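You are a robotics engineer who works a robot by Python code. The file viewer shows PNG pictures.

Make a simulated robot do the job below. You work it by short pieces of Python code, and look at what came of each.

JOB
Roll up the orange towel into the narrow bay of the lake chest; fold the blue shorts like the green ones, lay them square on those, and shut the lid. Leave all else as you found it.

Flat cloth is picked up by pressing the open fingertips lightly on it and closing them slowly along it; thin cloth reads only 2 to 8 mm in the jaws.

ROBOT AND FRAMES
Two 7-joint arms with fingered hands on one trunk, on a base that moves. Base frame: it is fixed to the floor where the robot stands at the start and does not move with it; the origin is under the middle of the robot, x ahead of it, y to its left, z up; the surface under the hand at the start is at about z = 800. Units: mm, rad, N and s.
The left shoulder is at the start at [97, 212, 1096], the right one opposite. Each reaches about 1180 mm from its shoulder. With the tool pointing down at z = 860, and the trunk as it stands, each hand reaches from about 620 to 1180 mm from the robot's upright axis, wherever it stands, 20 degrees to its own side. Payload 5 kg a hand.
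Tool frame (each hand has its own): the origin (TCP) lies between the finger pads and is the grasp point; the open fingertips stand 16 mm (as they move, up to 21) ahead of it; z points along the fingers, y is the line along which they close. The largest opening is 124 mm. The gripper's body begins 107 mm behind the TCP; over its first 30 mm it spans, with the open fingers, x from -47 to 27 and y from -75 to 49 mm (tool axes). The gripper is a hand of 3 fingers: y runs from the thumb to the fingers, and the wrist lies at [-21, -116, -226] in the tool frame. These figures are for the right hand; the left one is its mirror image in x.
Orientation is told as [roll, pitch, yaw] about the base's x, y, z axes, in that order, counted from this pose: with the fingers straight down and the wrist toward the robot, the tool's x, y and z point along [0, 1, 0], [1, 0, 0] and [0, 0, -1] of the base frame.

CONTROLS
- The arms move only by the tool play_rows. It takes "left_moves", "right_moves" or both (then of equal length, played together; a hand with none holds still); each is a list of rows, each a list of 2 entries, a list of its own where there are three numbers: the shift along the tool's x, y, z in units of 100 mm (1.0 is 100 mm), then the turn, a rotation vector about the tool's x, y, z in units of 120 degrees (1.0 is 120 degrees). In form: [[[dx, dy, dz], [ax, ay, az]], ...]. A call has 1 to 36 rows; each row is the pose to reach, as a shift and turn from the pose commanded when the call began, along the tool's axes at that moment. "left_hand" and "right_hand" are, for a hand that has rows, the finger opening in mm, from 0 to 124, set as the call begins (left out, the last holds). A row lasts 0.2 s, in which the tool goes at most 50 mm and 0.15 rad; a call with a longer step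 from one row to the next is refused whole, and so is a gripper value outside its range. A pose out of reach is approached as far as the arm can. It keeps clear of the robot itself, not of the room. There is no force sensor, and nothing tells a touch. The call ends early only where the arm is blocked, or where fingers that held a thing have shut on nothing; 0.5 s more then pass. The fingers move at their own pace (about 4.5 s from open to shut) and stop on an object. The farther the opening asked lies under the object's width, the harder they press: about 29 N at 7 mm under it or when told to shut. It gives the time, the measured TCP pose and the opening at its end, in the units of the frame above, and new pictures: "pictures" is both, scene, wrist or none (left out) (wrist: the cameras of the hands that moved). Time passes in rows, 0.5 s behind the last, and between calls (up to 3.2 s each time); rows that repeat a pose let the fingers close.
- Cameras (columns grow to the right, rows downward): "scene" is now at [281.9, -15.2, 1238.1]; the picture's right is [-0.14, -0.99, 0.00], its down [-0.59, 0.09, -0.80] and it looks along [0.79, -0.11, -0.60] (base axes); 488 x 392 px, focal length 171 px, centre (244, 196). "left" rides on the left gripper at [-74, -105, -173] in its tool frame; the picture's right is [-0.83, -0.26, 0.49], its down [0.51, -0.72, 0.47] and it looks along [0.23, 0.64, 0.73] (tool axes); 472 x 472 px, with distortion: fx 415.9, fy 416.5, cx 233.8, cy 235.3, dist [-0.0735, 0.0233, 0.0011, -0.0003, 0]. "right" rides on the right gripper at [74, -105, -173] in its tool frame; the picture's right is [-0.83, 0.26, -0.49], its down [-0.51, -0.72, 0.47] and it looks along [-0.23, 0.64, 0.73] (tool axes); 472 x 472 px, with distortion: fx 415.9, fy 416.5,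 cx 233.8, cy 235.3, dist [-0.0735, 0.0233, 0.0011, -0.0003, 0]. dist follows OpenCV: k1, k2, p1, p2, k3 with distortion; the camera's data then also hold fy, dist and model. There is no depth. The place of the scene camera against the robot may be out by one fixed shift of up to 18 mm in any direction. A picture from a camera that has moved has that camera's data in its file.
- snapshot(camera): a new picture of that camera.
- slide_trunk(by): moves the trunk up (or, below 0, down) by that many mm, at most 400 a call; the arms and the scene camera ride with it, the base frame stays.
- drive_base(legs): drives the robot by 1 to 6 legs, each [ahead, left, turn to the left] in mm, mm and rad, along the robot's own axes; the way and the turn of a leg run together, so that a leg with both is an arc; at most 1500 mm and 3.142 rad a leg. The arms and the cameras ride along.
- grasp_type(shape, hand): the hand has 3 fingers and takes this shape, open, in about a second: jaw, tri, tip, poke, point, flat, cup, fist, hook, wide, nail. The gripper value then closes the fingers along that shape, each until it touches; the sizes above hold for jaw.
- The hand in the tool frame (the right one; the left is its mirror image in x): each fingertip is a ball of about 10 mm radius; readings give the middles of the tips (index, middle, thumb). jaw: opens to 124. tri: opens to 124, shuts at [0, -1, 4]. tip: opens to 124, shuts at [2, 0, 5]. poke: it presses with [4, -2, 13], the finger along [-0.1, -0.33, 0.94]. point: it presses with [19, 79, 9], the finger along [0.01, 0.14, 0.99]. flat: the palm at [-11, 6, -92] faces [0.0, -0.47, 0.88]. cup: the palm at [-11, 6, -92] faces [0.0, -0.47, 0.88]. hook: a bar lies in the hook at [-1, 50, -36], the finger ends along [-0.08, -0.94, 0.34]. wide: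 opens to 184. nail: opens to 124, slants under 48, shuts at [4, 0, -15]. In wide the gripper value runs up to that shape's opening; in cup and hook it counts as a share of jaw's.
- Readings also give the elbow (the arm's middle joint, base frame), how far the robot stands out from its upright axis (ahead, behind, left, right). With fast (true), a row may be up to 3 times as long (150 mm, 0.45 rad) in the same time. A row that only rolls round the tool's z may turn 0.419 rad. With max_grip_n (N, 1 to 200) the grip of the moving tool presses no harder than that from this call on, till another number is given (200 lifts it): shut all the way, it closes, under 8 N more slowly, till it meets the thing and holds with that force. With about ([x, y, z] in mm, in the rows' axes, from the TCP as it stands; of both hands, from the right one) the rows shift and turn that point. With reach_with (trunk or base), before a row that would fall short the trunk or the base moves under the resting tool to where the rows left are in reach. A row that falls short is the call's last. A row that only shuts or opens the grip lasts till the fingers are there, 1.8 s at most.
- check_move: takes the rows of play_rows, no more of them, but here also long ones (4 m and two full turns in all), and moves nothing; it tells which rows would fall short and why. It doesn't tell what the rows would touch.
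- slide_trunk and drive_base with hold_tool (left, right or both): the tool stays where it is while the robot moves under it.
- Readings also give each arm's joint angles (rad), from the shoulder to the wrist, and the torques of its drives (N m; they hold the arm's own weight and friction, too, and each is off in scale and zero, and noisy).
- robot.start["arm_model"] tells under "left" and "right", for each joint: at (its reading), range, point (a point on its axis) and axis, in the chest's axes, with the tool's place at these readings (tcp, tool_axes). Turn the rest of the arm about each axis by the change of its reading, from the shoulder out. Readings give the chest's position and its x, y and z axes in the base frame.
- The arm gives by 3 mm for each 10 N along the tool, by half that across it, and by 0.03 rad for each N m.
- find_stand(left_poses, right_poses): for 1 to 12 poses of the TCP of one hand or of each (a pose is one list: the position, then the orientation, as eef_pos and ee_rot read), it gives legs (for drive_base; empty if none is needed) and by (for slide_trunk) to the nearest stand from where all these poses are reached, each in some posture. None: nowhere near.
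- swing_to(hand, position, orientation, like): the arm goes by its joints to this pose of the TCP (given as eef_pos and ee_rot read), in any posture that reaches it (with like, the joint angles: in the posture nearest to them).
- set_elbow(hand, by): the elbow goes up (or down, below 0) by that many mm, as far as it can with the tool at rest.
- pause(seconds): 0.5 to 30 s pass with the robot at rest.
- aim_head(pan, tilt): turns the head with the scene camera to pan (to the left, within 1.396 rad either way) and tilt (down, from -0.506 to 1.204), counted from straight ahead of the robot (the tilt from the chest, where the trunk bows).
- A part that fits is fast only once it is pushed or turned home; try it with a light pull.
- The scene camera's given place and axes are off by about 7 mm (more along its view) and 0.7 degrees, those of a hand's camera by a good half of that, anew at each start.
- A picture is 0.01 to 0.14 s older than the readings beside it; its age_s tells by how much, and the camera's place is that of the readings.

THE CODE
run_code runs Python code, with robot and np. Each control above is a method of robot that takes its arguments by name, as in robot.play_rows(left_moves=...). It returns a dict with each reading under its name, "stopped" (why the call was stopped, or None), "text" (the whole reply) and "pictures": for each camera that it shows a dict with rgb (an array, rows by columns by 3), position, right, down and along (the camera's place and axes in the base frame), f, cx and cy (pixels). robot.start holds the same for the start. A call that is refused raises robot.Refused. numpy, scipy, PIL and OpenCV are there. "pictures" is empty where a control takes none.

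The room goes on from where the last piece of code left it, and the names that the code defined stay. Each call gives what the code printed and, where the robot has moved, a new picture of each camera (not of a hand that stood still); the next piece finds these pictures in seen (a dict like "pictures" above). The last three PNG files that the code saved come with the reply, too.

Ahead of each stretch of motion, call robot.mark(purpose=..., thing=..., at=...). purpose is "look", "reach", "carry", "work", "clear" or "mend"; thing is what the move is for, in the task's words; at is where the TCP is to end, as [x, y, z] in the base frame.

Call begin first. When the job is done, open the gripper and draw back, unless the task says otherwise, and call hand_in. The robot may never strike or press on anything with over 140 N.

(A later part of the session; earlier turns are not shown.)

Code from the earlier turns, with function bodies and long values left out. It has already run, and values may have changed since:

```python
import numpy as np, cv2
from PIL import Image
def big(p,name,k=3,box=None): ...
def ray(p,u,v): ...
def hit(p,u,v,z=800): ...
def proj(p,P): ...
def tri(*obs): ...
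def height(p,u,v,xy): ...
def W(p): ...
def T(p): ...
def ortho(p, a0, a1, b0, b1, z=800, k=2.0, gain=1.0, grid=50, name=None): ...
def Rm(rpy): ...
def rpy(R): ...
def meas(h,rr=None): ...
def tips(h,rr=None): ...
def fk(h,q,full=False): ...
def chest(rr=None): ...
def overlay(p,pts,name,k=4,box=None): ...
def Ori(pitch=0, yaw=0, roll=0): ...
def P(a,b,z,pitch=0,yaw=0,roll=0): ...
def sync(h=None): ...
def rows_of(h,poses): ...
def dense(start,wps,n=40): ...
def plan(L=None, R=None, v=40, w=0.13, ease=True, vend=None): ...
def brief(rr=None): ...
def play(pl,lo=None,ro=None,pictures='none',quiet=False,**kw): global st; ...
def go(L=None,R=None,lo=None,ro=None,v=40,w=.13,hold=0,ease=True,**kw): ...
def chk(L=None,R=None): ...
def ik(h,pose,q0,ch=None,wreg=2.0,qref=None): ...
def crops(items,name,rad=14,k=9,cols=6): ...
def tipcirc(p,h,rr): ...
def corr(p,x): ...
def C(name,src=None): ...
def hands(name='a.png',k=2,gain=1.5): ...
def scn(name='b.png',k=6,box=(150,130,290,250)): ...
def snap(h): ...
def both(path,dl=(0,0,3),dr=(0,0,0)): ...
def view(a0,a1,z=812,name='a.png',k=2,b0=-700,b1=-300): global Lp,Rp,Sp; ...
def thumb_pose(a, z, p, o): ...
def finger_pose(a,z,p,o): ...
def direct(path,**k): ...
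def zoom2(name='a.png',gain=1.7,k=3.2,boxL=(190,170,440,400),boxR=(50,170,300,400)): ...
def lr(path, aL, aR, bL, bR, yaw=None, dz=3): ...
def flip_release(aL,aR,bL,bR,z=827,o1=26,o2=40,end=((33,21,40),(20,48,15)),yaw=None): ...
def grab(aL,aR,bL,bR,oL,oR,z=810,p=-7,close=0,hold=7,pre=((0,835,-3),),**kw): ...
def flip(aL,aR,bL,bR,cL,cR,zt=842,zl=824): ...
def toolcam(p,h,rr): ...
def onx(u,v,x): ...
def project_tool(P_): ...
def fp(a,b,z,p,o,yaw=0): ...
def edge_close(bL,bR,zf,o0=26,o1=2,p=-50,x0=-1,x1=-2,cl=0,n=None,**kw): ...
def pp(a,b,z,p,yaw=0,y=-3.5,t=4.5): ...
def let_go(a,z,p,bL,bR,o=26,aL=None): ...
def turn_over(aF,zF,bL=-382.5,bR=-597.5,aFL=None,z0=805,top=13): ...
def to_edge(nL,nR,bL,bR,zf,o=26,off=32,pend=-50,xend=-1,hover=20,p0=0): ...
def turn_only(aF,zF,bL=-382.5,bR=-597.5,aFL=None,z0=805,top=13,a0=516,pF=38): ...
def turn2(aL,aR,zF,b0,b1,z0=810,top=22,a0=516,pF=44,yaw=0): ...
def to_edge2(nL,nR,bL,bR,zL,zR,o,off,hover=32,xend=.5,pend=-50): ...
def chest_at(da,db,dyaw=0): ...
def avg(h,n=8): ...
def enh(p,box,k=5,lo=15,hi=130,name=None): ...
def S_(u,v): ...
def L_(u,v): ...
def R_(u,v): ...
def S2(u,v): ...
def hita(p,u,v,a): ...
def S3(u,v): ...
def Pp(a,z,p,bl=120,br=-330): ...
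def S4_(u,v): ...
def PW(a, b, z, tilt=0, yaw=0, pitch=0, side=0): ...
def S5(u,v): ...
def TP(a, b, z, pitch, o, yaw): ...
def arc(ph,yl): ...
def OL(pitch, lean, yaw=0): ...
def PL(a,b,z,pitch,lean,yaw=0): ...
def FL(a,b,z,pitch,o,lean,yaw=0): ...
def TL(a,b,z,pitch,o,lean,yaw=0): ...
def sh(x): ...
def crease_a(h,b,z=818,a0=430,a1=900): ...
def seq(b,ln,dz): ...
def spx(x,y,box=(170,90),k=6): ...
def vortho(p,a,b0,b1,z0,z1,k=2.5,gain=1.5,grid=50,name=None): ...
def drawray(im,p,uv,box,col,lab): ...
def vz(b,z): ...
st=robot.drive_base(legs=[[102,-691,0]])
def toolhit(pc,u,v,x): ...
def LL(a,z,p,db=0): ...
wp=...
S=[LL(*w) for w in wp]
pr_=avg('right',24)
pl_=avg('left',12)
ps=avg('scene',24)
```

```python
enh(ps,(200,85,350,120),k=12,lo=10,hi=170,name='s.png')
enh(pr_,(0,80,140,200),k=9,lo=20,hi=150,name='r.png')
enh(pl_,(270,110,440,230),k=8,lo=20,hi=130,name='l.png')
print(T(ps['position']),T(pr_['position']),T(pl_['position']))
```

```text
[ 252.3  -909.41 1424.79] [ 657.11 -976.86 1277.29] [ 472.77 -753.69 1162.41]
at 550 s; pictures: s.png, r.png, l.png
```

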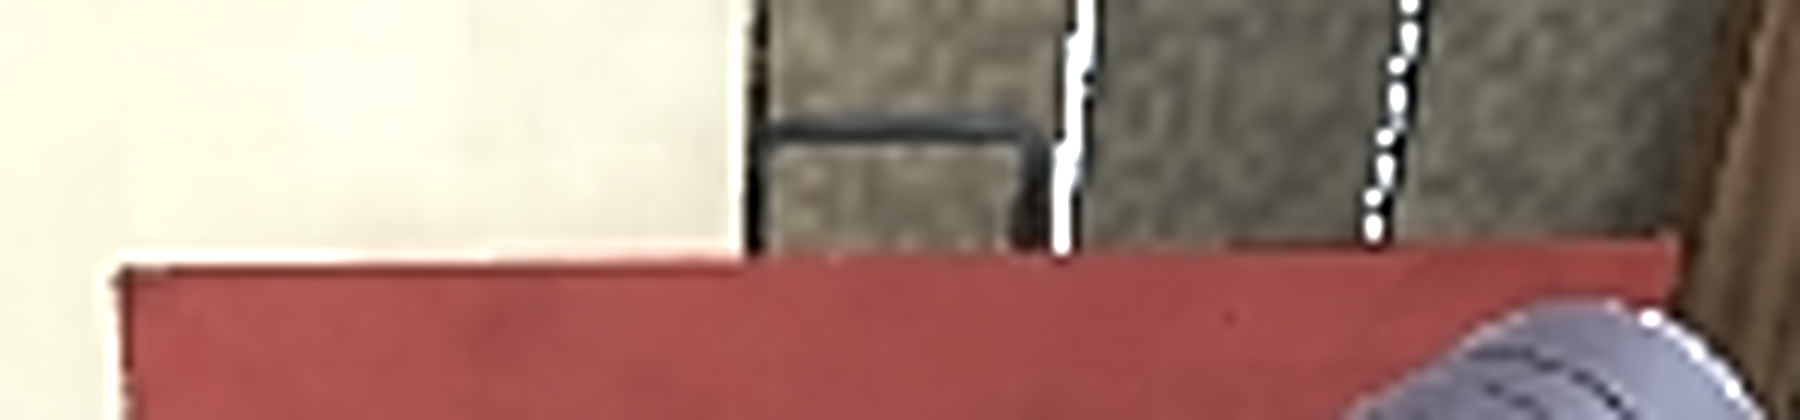

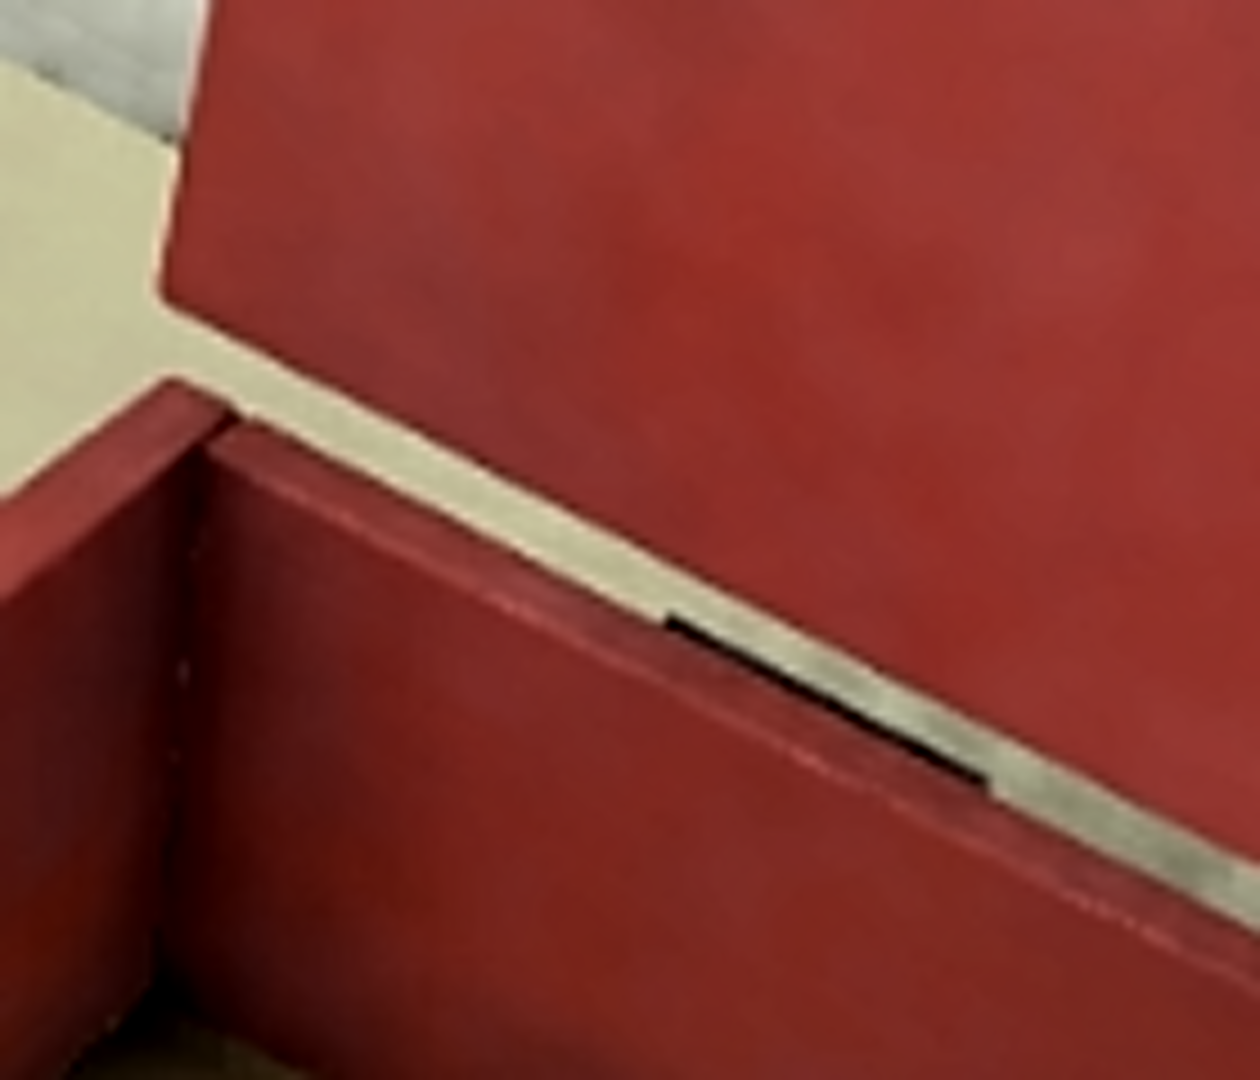

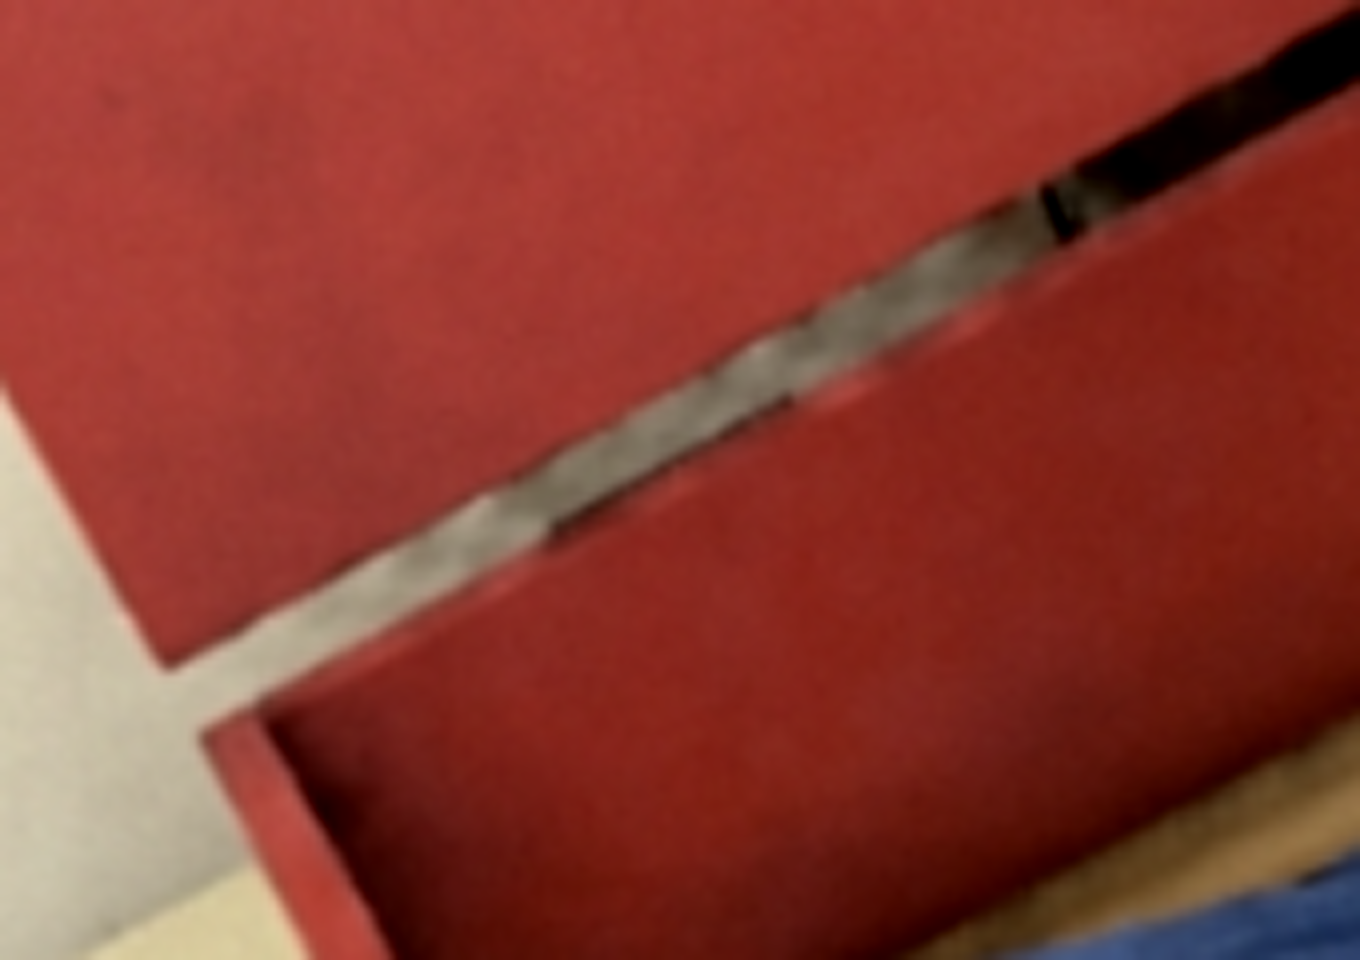

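```python
def px(x,y,box,k): return box[0]+(x+.5)/k-.5, box[1]+(y+.5)/k-.5
bs,br,bl=(200,85),(0,80),(270,110)
X,e=tri((pr_,*px(160,298,br,9)),(pl_,*px(167,672,bl,8))); print('lid BL',T(X),e)
X,e=tri((pr_,*px(170,376,br,9)),(pl_,*px(200,737,bl,8))); print('rim BL',T(X),e)
for a in (1095,1106,1120):
    print(a,[hita(ps,*px(x,y,bs,12),a).round(0).tolist() for x,y in ((116,267),(1680,232),(757,131),(1033,128),(895,128))])
# left edge of lid: left cam top point, right cam
print([hita(pl_,178,0,a).round(0).tolist() for a in (1075,1085,1095,1105)])
print([hita(pr_,38.5,0,a).round(0).tolist() for a in (1070,1080,1090,1100)])
```

```text
lid BL [1046.89 -748.11  933.9 ] [0.0, 0.0]
rim BL [1052.44 -747.32  917.2 ] [0.1, 0.1]
1095 [[1095.0, -751.0, 1330.0], [1095.0, -1319.0, 1333.0], [1095.0, -983.0, 1369.0], [1095.0, -1081.0, 1369.0], [1095.0, -1032.0, 1369.0]]
1106 [[1106.0, -748.0, 1328.0], [1106.0, -1325.0, 1332.0], [1106.0, -984.0, 1369.0], [1106.0, -1083.0, 1368.0], [1106.0, -1034.0, 1369.0]]
1120 [[1120.0, -746.0, 1327.0], [1120.0, -1331.0, 1330.0], [1120.0, -986.0, 1368.0], [1120.0, -1086.0, 1367.0], [1120.0, -1036.0, 1368.0]]
[[1075.0, -747.0, 1232.0], [1085.0, -747.0, 1233.0], [1095.0, -747.0, 1234.0], [1105.0, -747.0, 1235.0]]
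[[1070.0, -746.0, 1064.0], [1080.0, -740.0, 1059.0], [1090.0, -734.0, 1054.0], [1100.0, -729.0, 1049.0]]
at 550 s; pictures: none, as the robot has not moved
```

```python
HG=np.array([1068.,924.]); bar0=np.array([1123.,1367.]); bH=-1034
def HP(bar,pitch,depth,b=bH,y=0):
    R=Ori(pitch,-0.7,0); return (W([bar[0],b,bar[1]])+R@np.array([0,-y,depth]),R)
def arc(bar0,HG,n=16,end=None):
    v=bar0-HG; r=np.hypot(*v); t0=np.arctan2(v[1],-v[0]); t1=np.arcsin((917.5-HG[1])/r) if end is None else end
    return [(HG+r*np.array([-np.cos(t),np.sin(t)]),(t0-t)/(t0-t1)) for t in np.linspace(t0,t1,n)]
A=arc(bar0,HG)
Rs=[PL(960,-1033,1300,-15,-3),HP(bar0,-20,-50),HP(bar0,-20,13)]+[HP(x,-20-50*f,13) for x,f in A[1:]]+[HP(A[-1][0],-70,-60)]
chk(None,Rs)
robot.mark(purpose='reach',thing='lid of the lake chest',at=list(HP(bar0,-20,13)[0]))
go(L=[PL(648,-645,1040,-27,2),PL(650,-590,1030,-28,0)],R=Rs[:2],ro=36,v=42)
pr_=avg('right',8); ps=avg('scene',12)
enh(pr_,(0,100,400,472),k=4,lo=10,hi=160,name='r.png'); enh(ps,(240,60,320,120),k=16,lo=10,hi=170,name='s.png')
```

```text
every row is in reach
right fingertips at the last pose, as now bent (base frame): [[451.0, -1088.0, 968.0], [448.0, -1113.0, 968.0], [425.0, -1093.0, 903.0]]
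t 553.6 stopped None
left [ 648.6 -590.  1030. ] rpy [ -0.2 -28.3   0.3] err [-1.4  0.   0. ] open 40.5 q [1.283, 1.464, -1.126, 2.452, 0.197, -0.988, 1.417] tq [18.93, 16.73, 15.96, 2.55] elb [ 165. -225. 1231.] tips [[-8.9, 28.5, 4.4], [15.2, 29.3, 5.4], [0.4, -31.3, 3.3]]
right [ 1106.5 -1033.5  1413.2] rpy [  0.1 -19.9  -0.9] err [ 0.6  0.3 -0.8] open 36.5 q [2.042, 0.117, -0.534, 0.759, 0.389, -1.306, 0.295] tq [56.81, 0.55, 6.38, 9.9] elb [  575. -1156.  1329.] tips [[8.6, 27.3, 5.1], [-15.7, 27.8, 4.9], [0.8, -29.5, 2.7]]
at 554 s; pictures: scene, right, left, r.png, s.png
```

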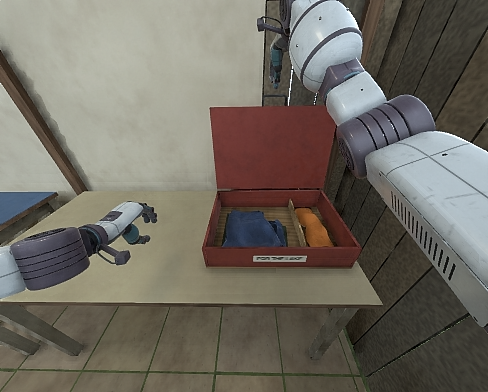

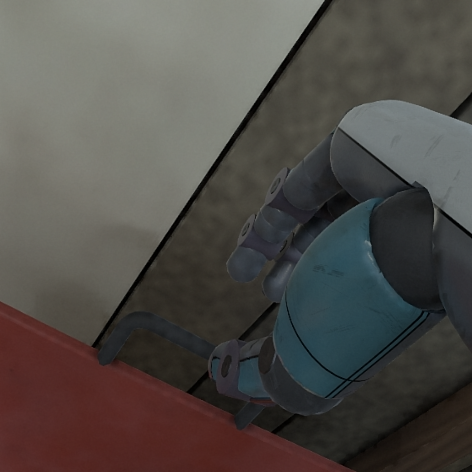

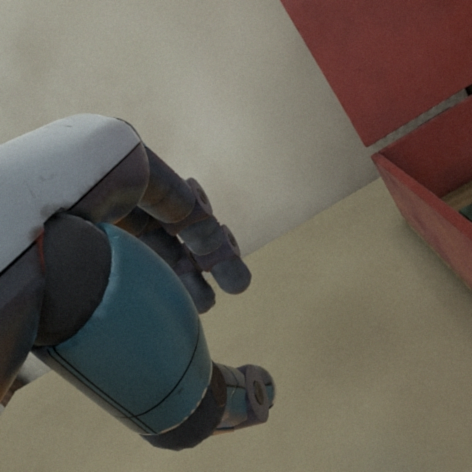

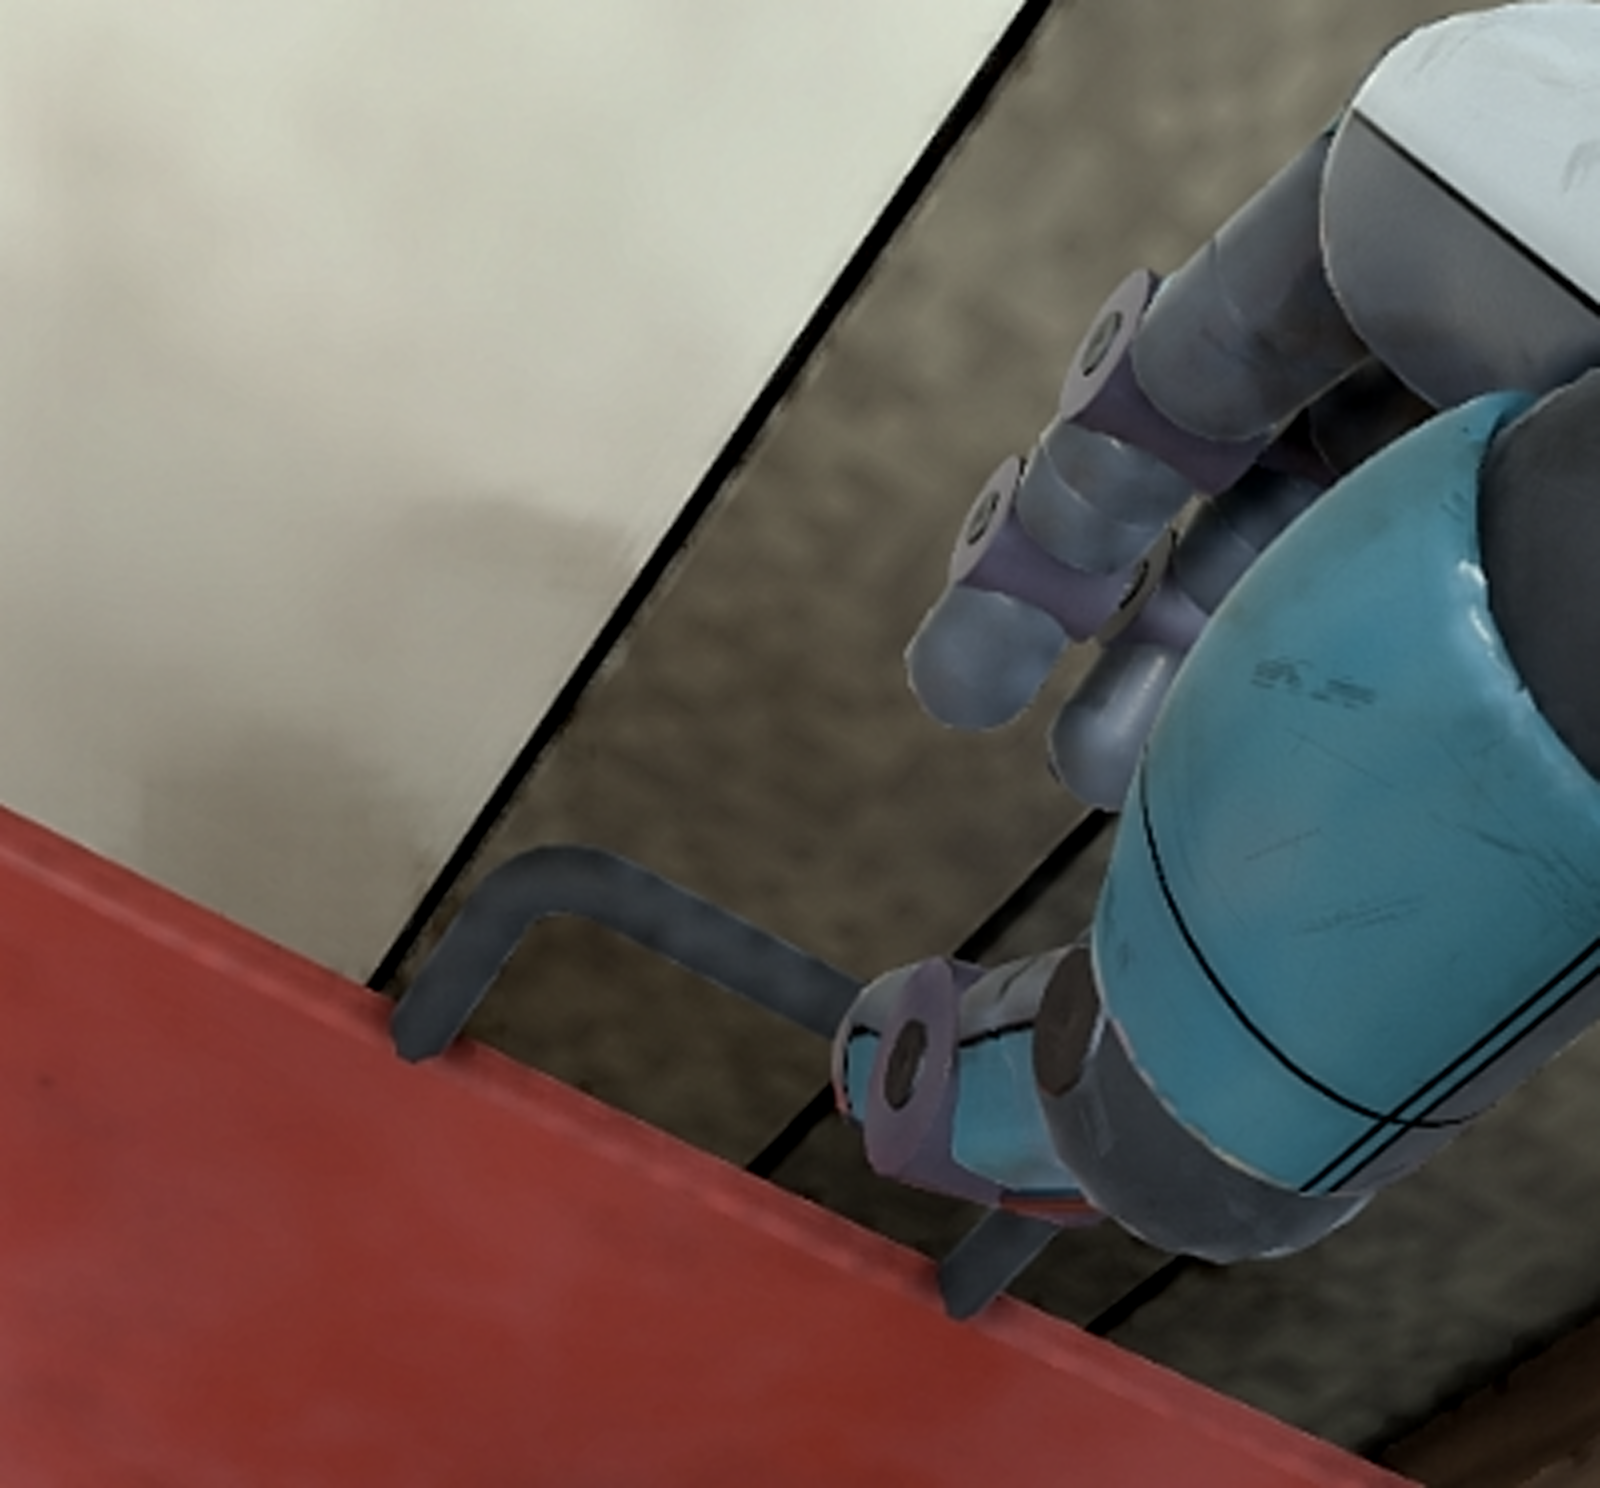

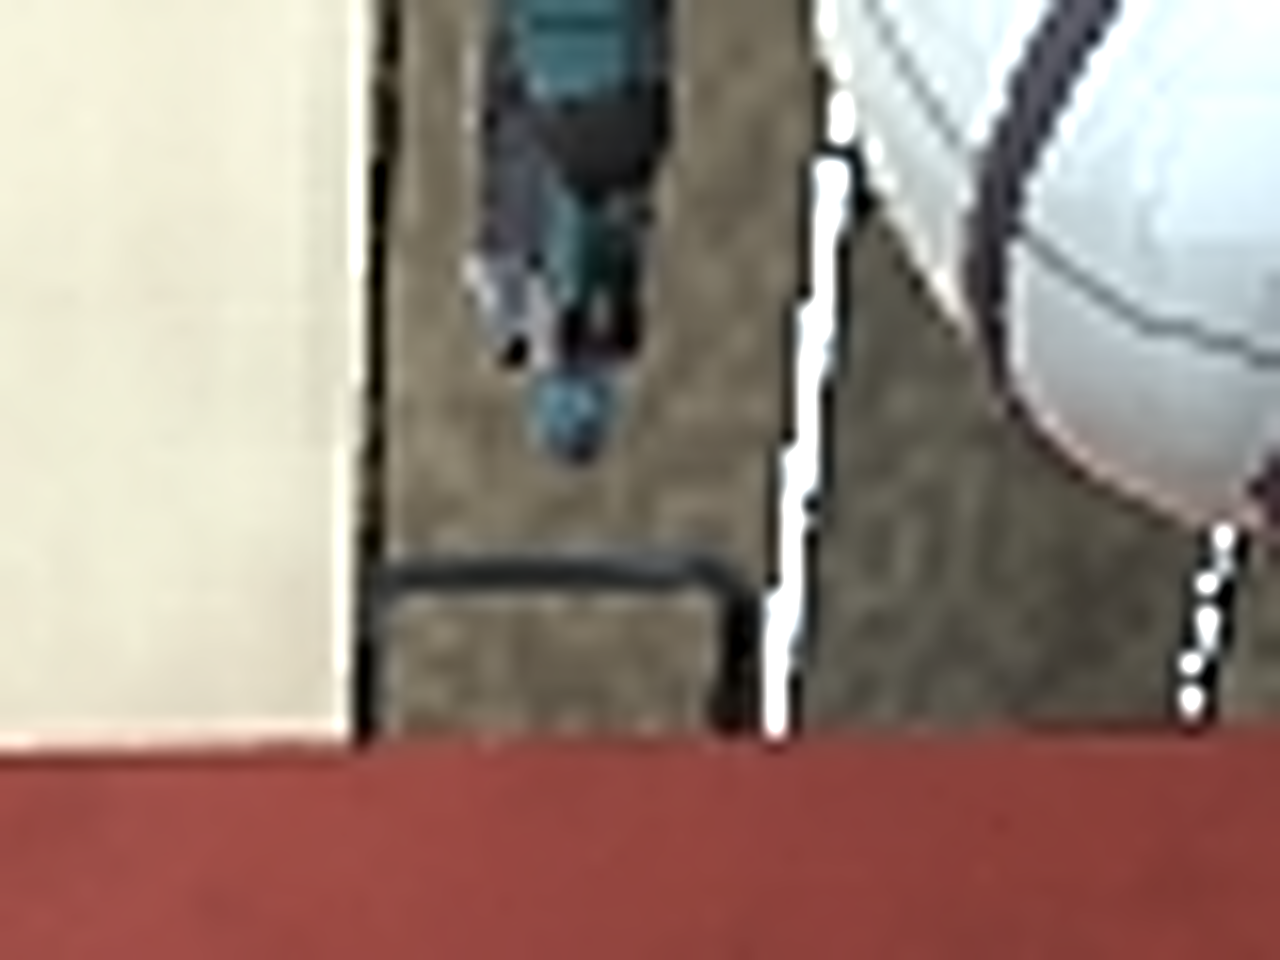

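```python
bs,br=(240,60),(0,100)
th=T(tips('right')[2]); print('thumb',th,'seen',hita(ps,*px(572,418,bs,16),th[0]))
for nm,r_,s_ in (('footL',(420,1030),(366,745)),('footR',(968,1287),(732,735)),('cornerL',(548,862),(372,574))):
    X,e=tri((pr_,*px(*r_,br,4)),(ps,*px(*s_,bs,16))); print(nm,T(X).round(1),e)
for z in (1365,1369,1373):
    print(z,[T(hit(pr_,*px(x,y,br,4),z)).round(1).tolist() for x,y in ((620,893),(820,996))])
for z in (1325,1329,1333):
    print(z,[T(hit(pr_,*px(x,y,br,4),z)).round(1).tolist() for x,y in ((420,1030),(968,1287),(100,855),(100,888),(1300,1432))])
print(hita(ps,*px(550,570,bs,16),1120))
```

```text
thumb [ 1079.65 -1032.25  1400.63] seen [ 1079.65 -1031.61  1403.87]
footL [1108.4 -987.1 1327.5] [1.8, 1.8]
footR [ 1108.  -1087.2  1328.7] [0.6, 0.6]
cornerL [1110.7 -987.7 1368.6] [2.4, 2.4]
1365 [[1115.4, -1002.2, 1365.0], [1115.4, -1036.2, 1365.0]]
1369 [[1111.4, -1001.2, 1369.0], [1111.5, -1034.4, 1369.0]]
1373 [[1107.4, -1000.2, 1373.0], [1107.5, -1032.6, 1373.0]]
1325 [[1110.3, -989.2, 1325.0], [1111.0, -1090.2, 1325.0], [1113.0, -935.6, 1325.0], [1107.8, -938.3, 1325.0], [1112.5, -1162.5, 1325.0]]
1329 [[1107.2, -988.7, 1329.0], [1107.8, -1087.8, 1329.0], [1109.8, -936.0, 1329.0], [1104.7, -938.7, 1329.0], [1109.3, -1158.6, 1329.0]]
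1333 [[1104.0, -988.1, 1333.0], [1104.7, -1085.3, 1333.0], [1106.6, -936.5, 1333.0], [1101.6, -939.1, 1333.0], [1106.1, -1154.8, 1333.0]]
[ 1120.   -1034.64  1367.96]
at 554 s; pictures: none, as the robot has not moved
```

```python
HG=np.array([1067.,922.5]); bar0=np.array([1115.,1365.]); bH=-1036
robot.mark(purpose='reach',thing='lid of the lake chest',at=list(HP(bar0,-20,13,bH)[0]))
go(R=[HP(bar0,-20,-25,bH),HP(bar0,-20,13,bH)],ro=28,v=20,quiet=True)
play(dict(right=[HP(bar0,-20,13,bH)]*4),ro=2,max_grip_n=12)
pr_=avg('right',6); enh(pr_,(100,150,400,472),k=4,lo=10,hi=160,name='r.png')
```

```text
t 557.9 stopped None
left [ 649.6 -590.1 1029.5] rpy [ -0.2 -28.3   0.3] err [-0.4 -0.1 -0.5] open 40.5 q [1.283, 1.464, -1.126, 2.452, 0.197, -0.988, 1.417] tq [18.44, 17.3, 15.85, 2.58] elb [ 165. -225. 1231.] tips [[-8.9, 28.5, 4.4], [15.2, 29.3, 5.4], [0.4, -31.3, 3.3]]
right [ 1120.7 -1035.9  1350.7] rpy [  0.1 -19.8  -0.9] err [ 1.2  0.1 -2.1] open 0.0 q [1.95, 0.133, -0.534, 0.813, 0.368, -1.262, 0.314] tq [62.98, 0.79, 8.45, 12.98] elb [  577. -1164.  1284.] tips [[8.9, 7.1, 6.2], [-16.4, 5.4, 2.9], [-0.1, -8.0, 3.4]]
at 558 s; pictures: scene, right, r.png
```

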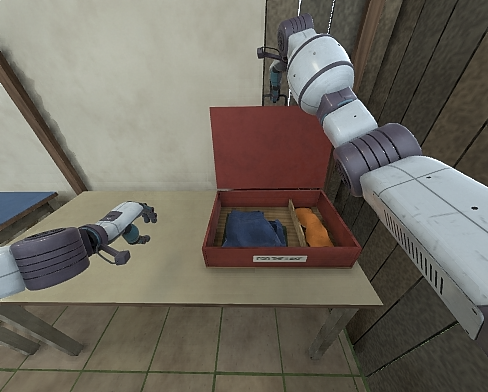

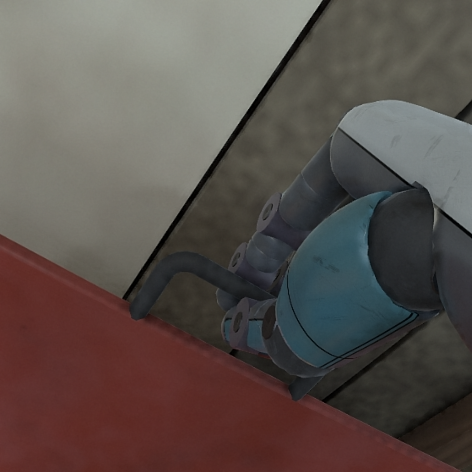

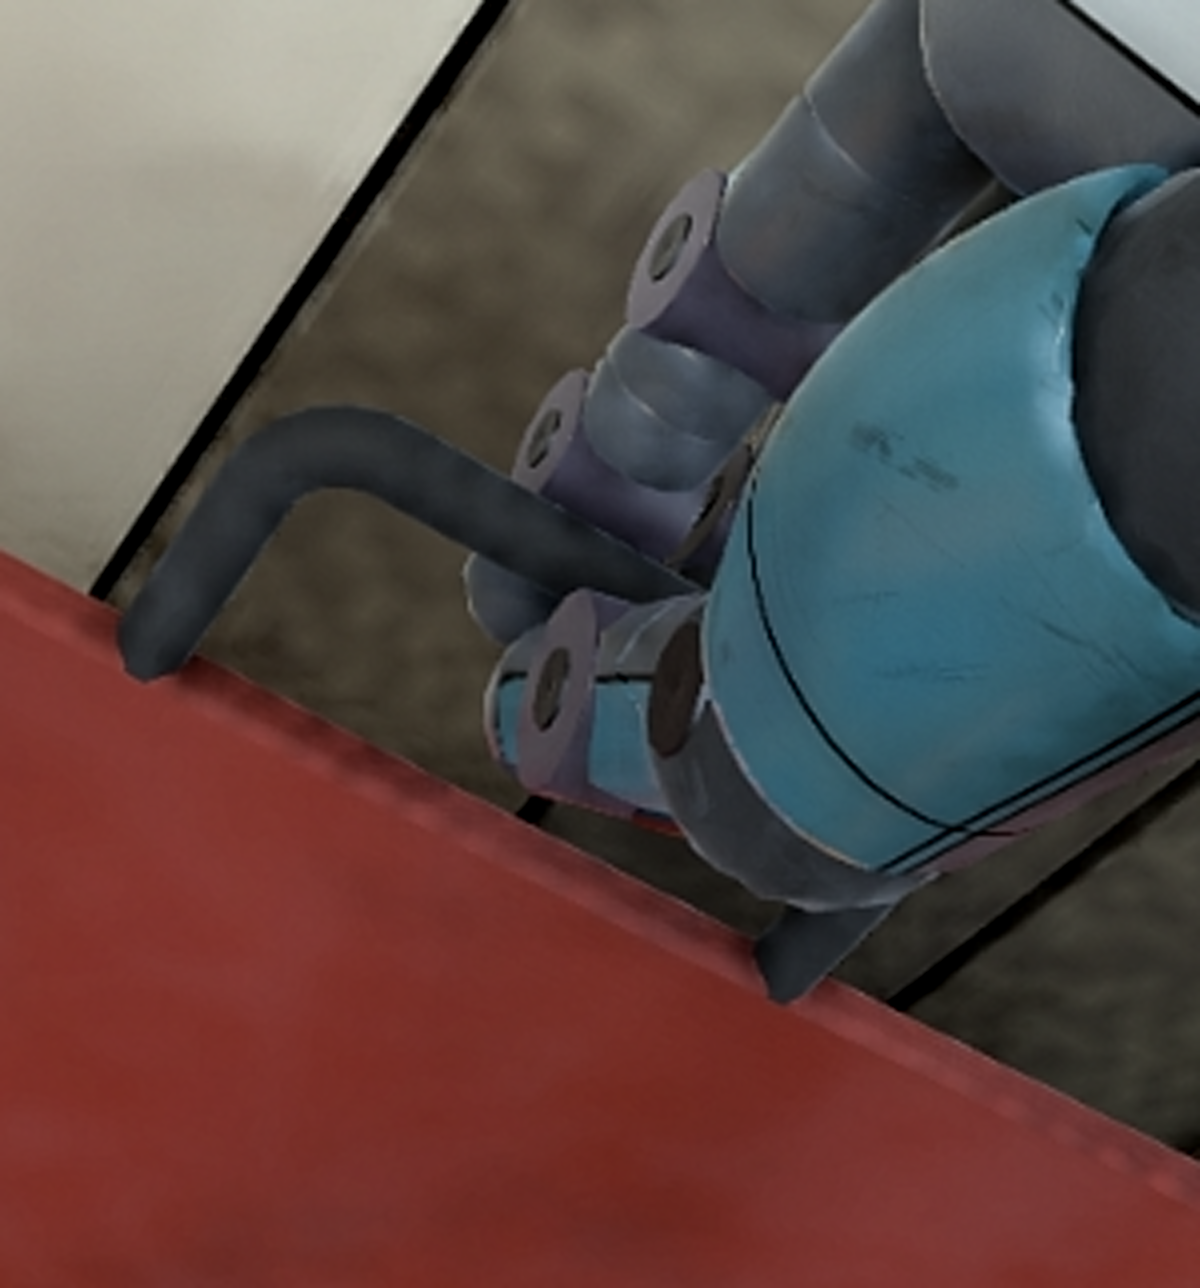

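```python
v_=bar0-HG; r_=np.hypot(*v_); t0=np.arctan2(v_[1],-v_[0]); t1=np.arcsin((915-HG[1])/r_); Ltot=r_*(t0-t1)
steps=np.array([6,14,22,30]+[36]*16+[30,24,18,13,10,8,6,4]); steps=steps*Ltot/steps.sum()
rows=[]
for s in np.cumsum(steps):
    f=s/Ltot; t=t0+(t1-t0)*f
    rows.append(HP(HG+r_*np.array([-np.cos(t),np.sin(t)]),-20-50*f,15,bH-5*f))
robot.mark(purpose='work',thing='lid of the lake chest',at=list(rows[-1][0]))
play(dict(right=rows),max_grip_n=20)
pr_=avg('right',6); pl_=avg('left',6); ps=avg('scene',8)
enh(pr_,(0,100,472,472),k=3,lo=10,hi=160,name='r.png'); enh(pl_,(200,100,472,472),k=3,lo=10,hi=160,name='l.png'); big(ps,'s.png',k=6,box=(190,160,380,320))
```

```text
t 564.5 stopped None
left [ 648.7 -589.9 1030.1] rpy [ -0.2 -28.3   0.3] err [-1.3  0.1  0.1] open 40.5 q [1.283, 1.464, -1.126, 2.452, 0.199, -0.988, 1.415] tq [18.47, 17.38, 15.85, 2.82] elb [ 165. -225. 1231.] tips [[-8.9, 28.5, 4.4], [15.2, 29.3, 5.4], [0.4, -31.3, 3.3]]
right [  636.5 -1041.1   910.1] rpy [  0.5 -70.   -1. ] err [0.5 0.1 0.2] open 0.0 q [0.335, 0.656, -0.709, 2.178, -1.47, -0.913, 1.714] tq [12.73, 11.77, 7.9, 12.92] elb [   95. -1395.   879.] tips [[10.8, 6.8, 5.4], [-16.1, 1.8, 1.9], [0.6, -4.0, 2.2]]
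at 564 s; pictures: scene, right, r.png, l.png, s.png
```

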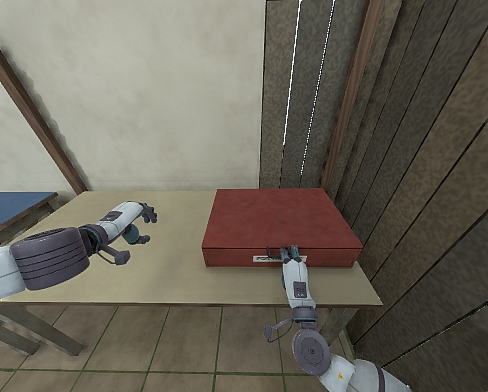

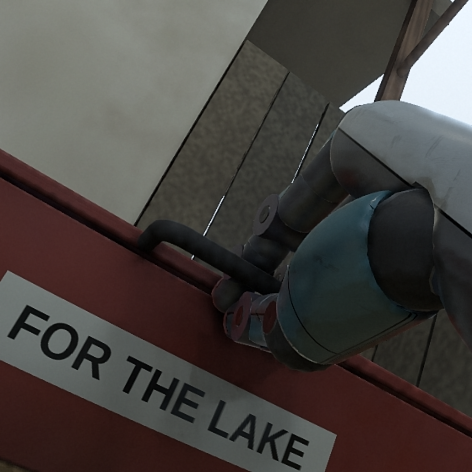

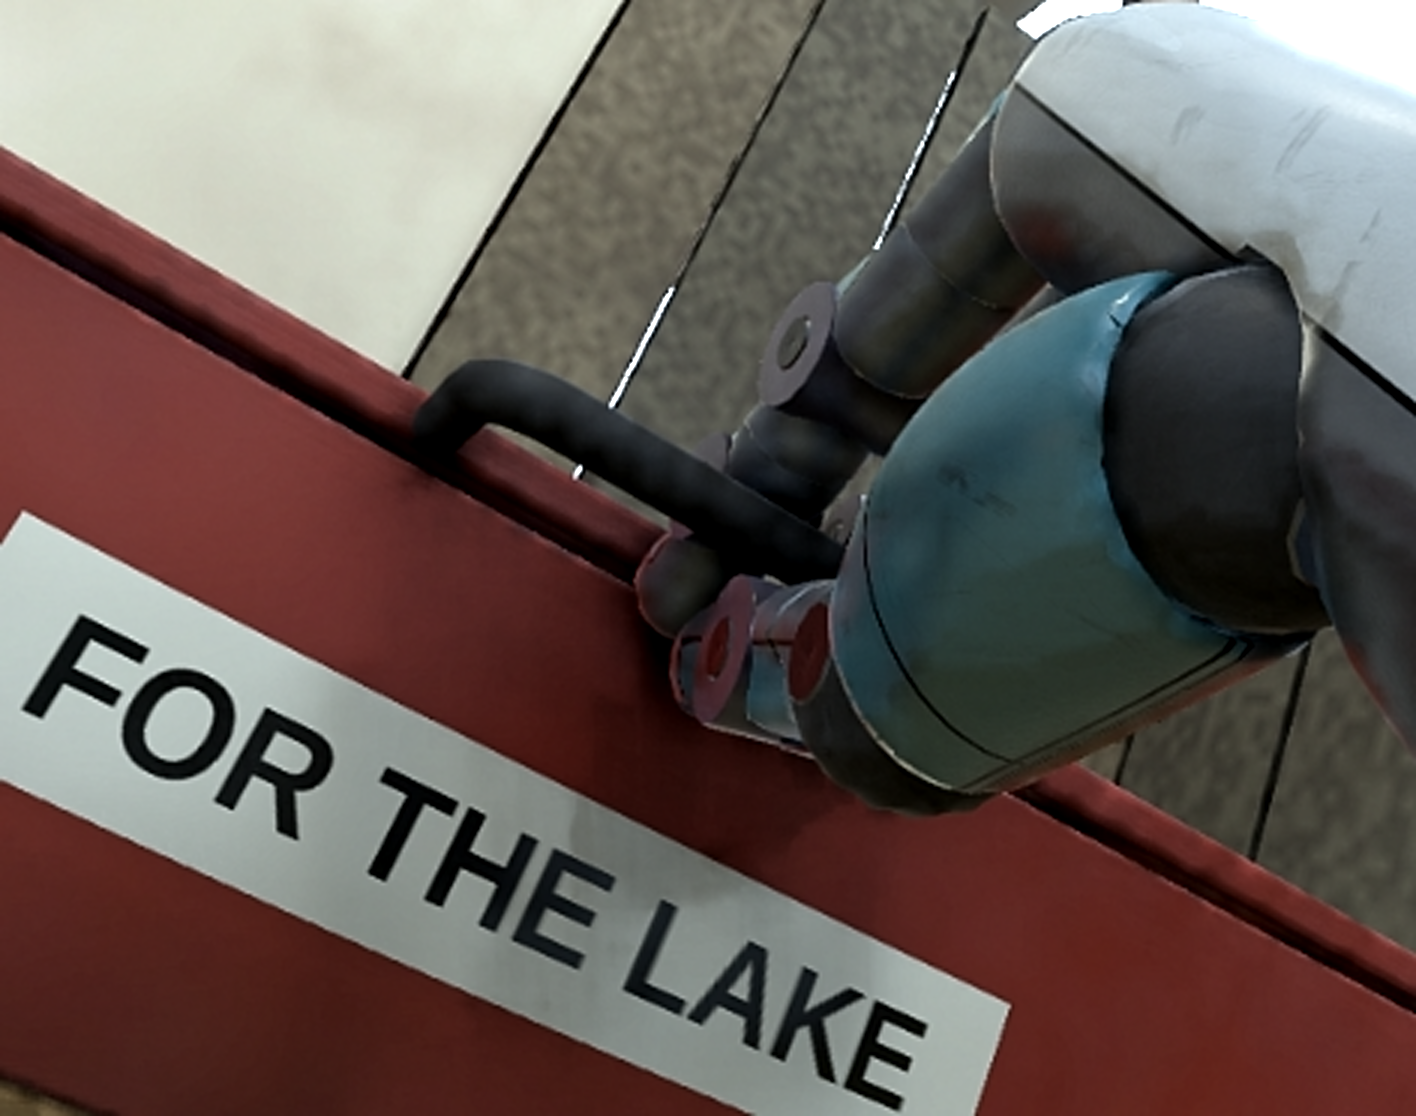

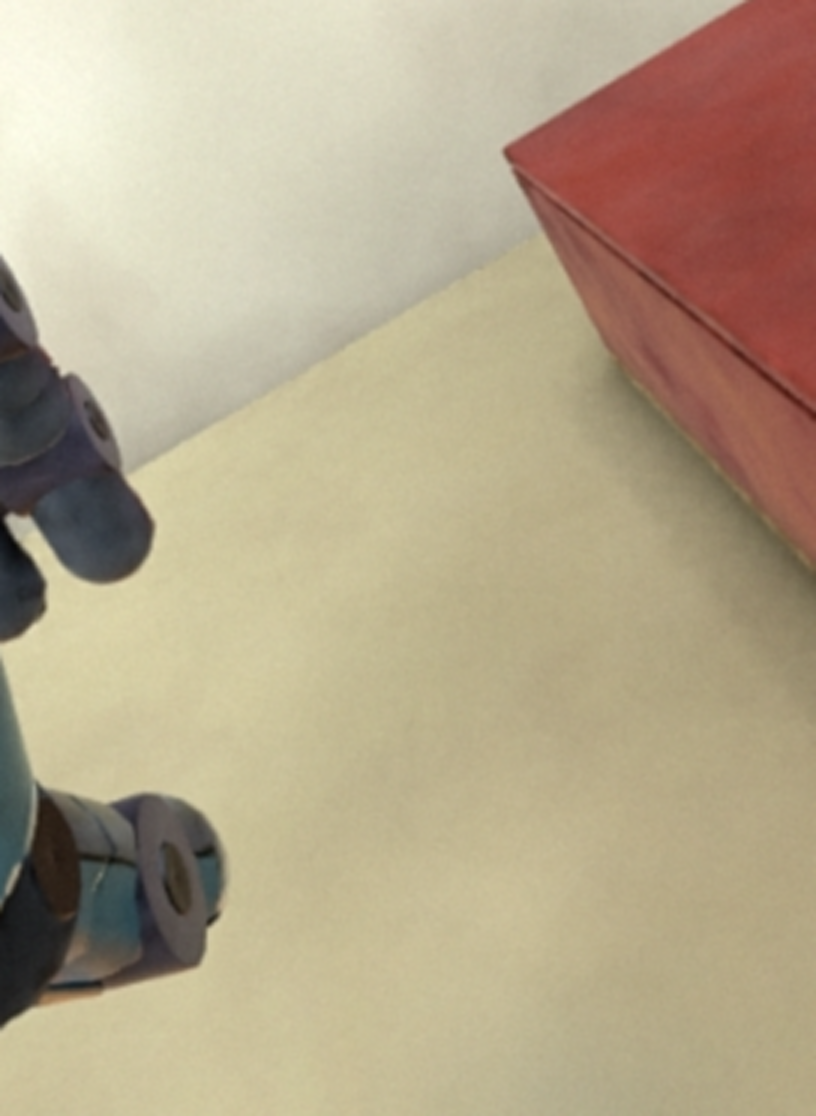

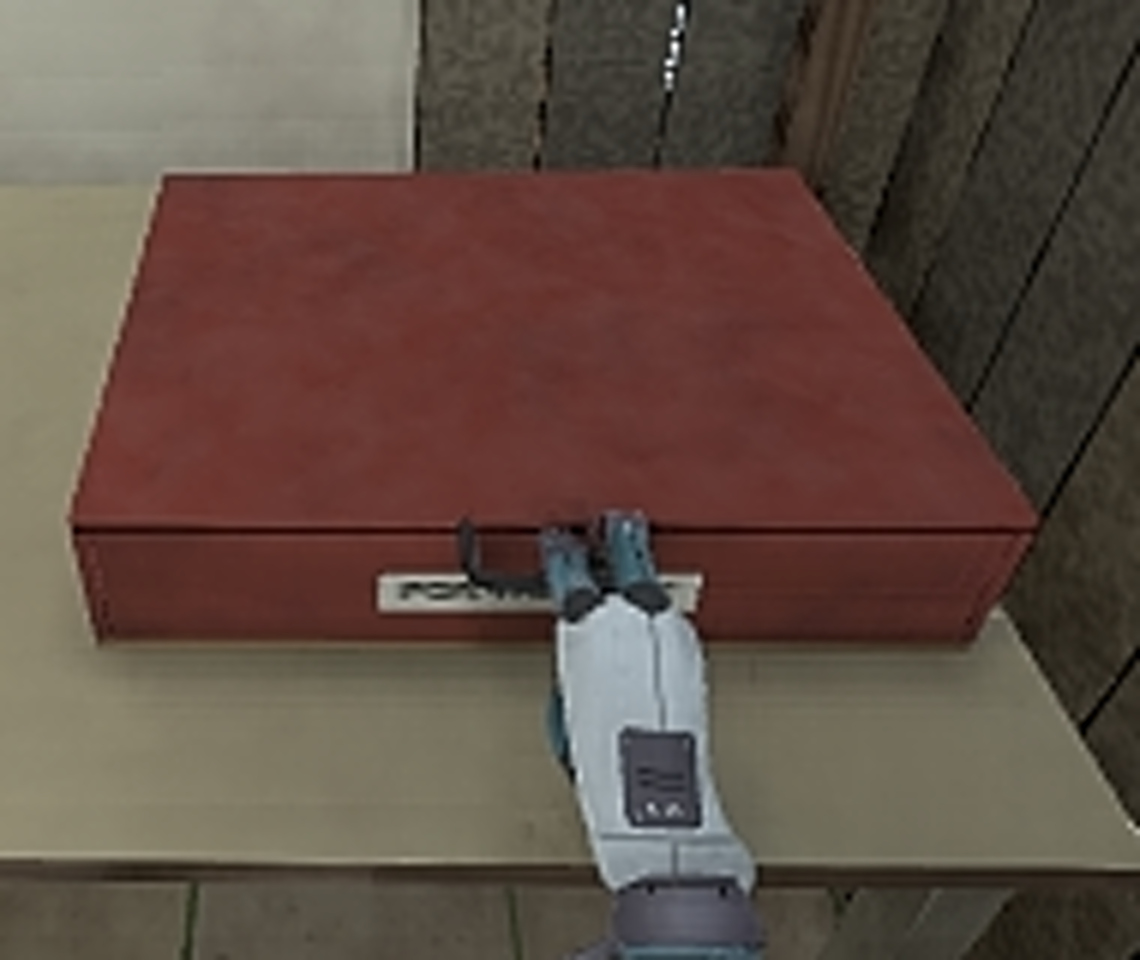

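```python
barC=HG+r_*np.array([-np.cos(t1),np.sin(t1)])
out=[HP(barC,-70,-25,-1041),P(560,-1043,950,-66,-0.7),P(520,-1050,990,-58,-0.7)]
rr=chk(None,out)
robot.mark(purpose='clear',thing='lid of the lake chest',at=list(out[-1][0]))
try: play(dict(right=[HP(barC+[0,-2],-70,15,-1041)]*2+[HP(barC,-70,14,-1041)]*3),ro=34,quiet=True)
except RuntimeError as e: print(e)
print(st['right_opening'],st['right_fingertips'])
if st['right_opening']>22:
    go(R=out,ro=60,v=[18,30,30])
pr_=avg('right',6); ps=avg('scene',8)
enh(pr_,(0,100,472,472),k=3,lo=10,hi=160,name='r.png'); big(ps,'s.png',k=6,box=(190,160,380,320))
```

```text
right hand would fall short: row 3 (row 3: joint 4 at its end (1 is at the shoulder); short by 28.0 mm and 0.07 rad; the last pose is in reach with the trunk moved by 50.0 mm; with reach_with the robot looks for a place from which the rows are in reach)
right fingertips at the last pose, as now bent (base frame): [[396.0, -1096.0, 992.0], [388.0, -1122.0, 990.0], [387.0, -1105.0, 985.0]]
34.8 [[8.8, 28.5, 4.8], [-14.6, 26.2, 4.8], [0.0, -28.3, 4.1]]
t 567.5 stopped None
left [ 648.9 -589.8 1029.8] rpy [ -0.2 -28.3   0.3] err [-1.1  0.2 -0.2] open 40.5 q [1.286, 1.466, -1.122, 2.454, 0.202, -0.988, 1.415] tq [18.94, 17.35, 16.03, 3.1] elb [ 165. -225. 1230.] tips [[-8.9, 28.5, 4.4], [15.2, 29.3, 5.4], [0.4, -31.3, 3.3]]
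right [  539.6 -1046.6   970. ] rpy [  0.1 -62.   -0.7] err [ 19.6   3.4 -20. ] open 59.4 q [0.192, 0.752, -0.696, 2.51, -1.241, -1.014, 1.408] tq [6.58, 12.16, 5.67, 13.68] elb [   45. -1432.   910.] tips [[8.5, 39.1, 5.4], [-15.7, 40.2, 5.2], [0.5, -40.4, 2.8]]
at 567 s; pictures: scene, right, r.png, s.png
```

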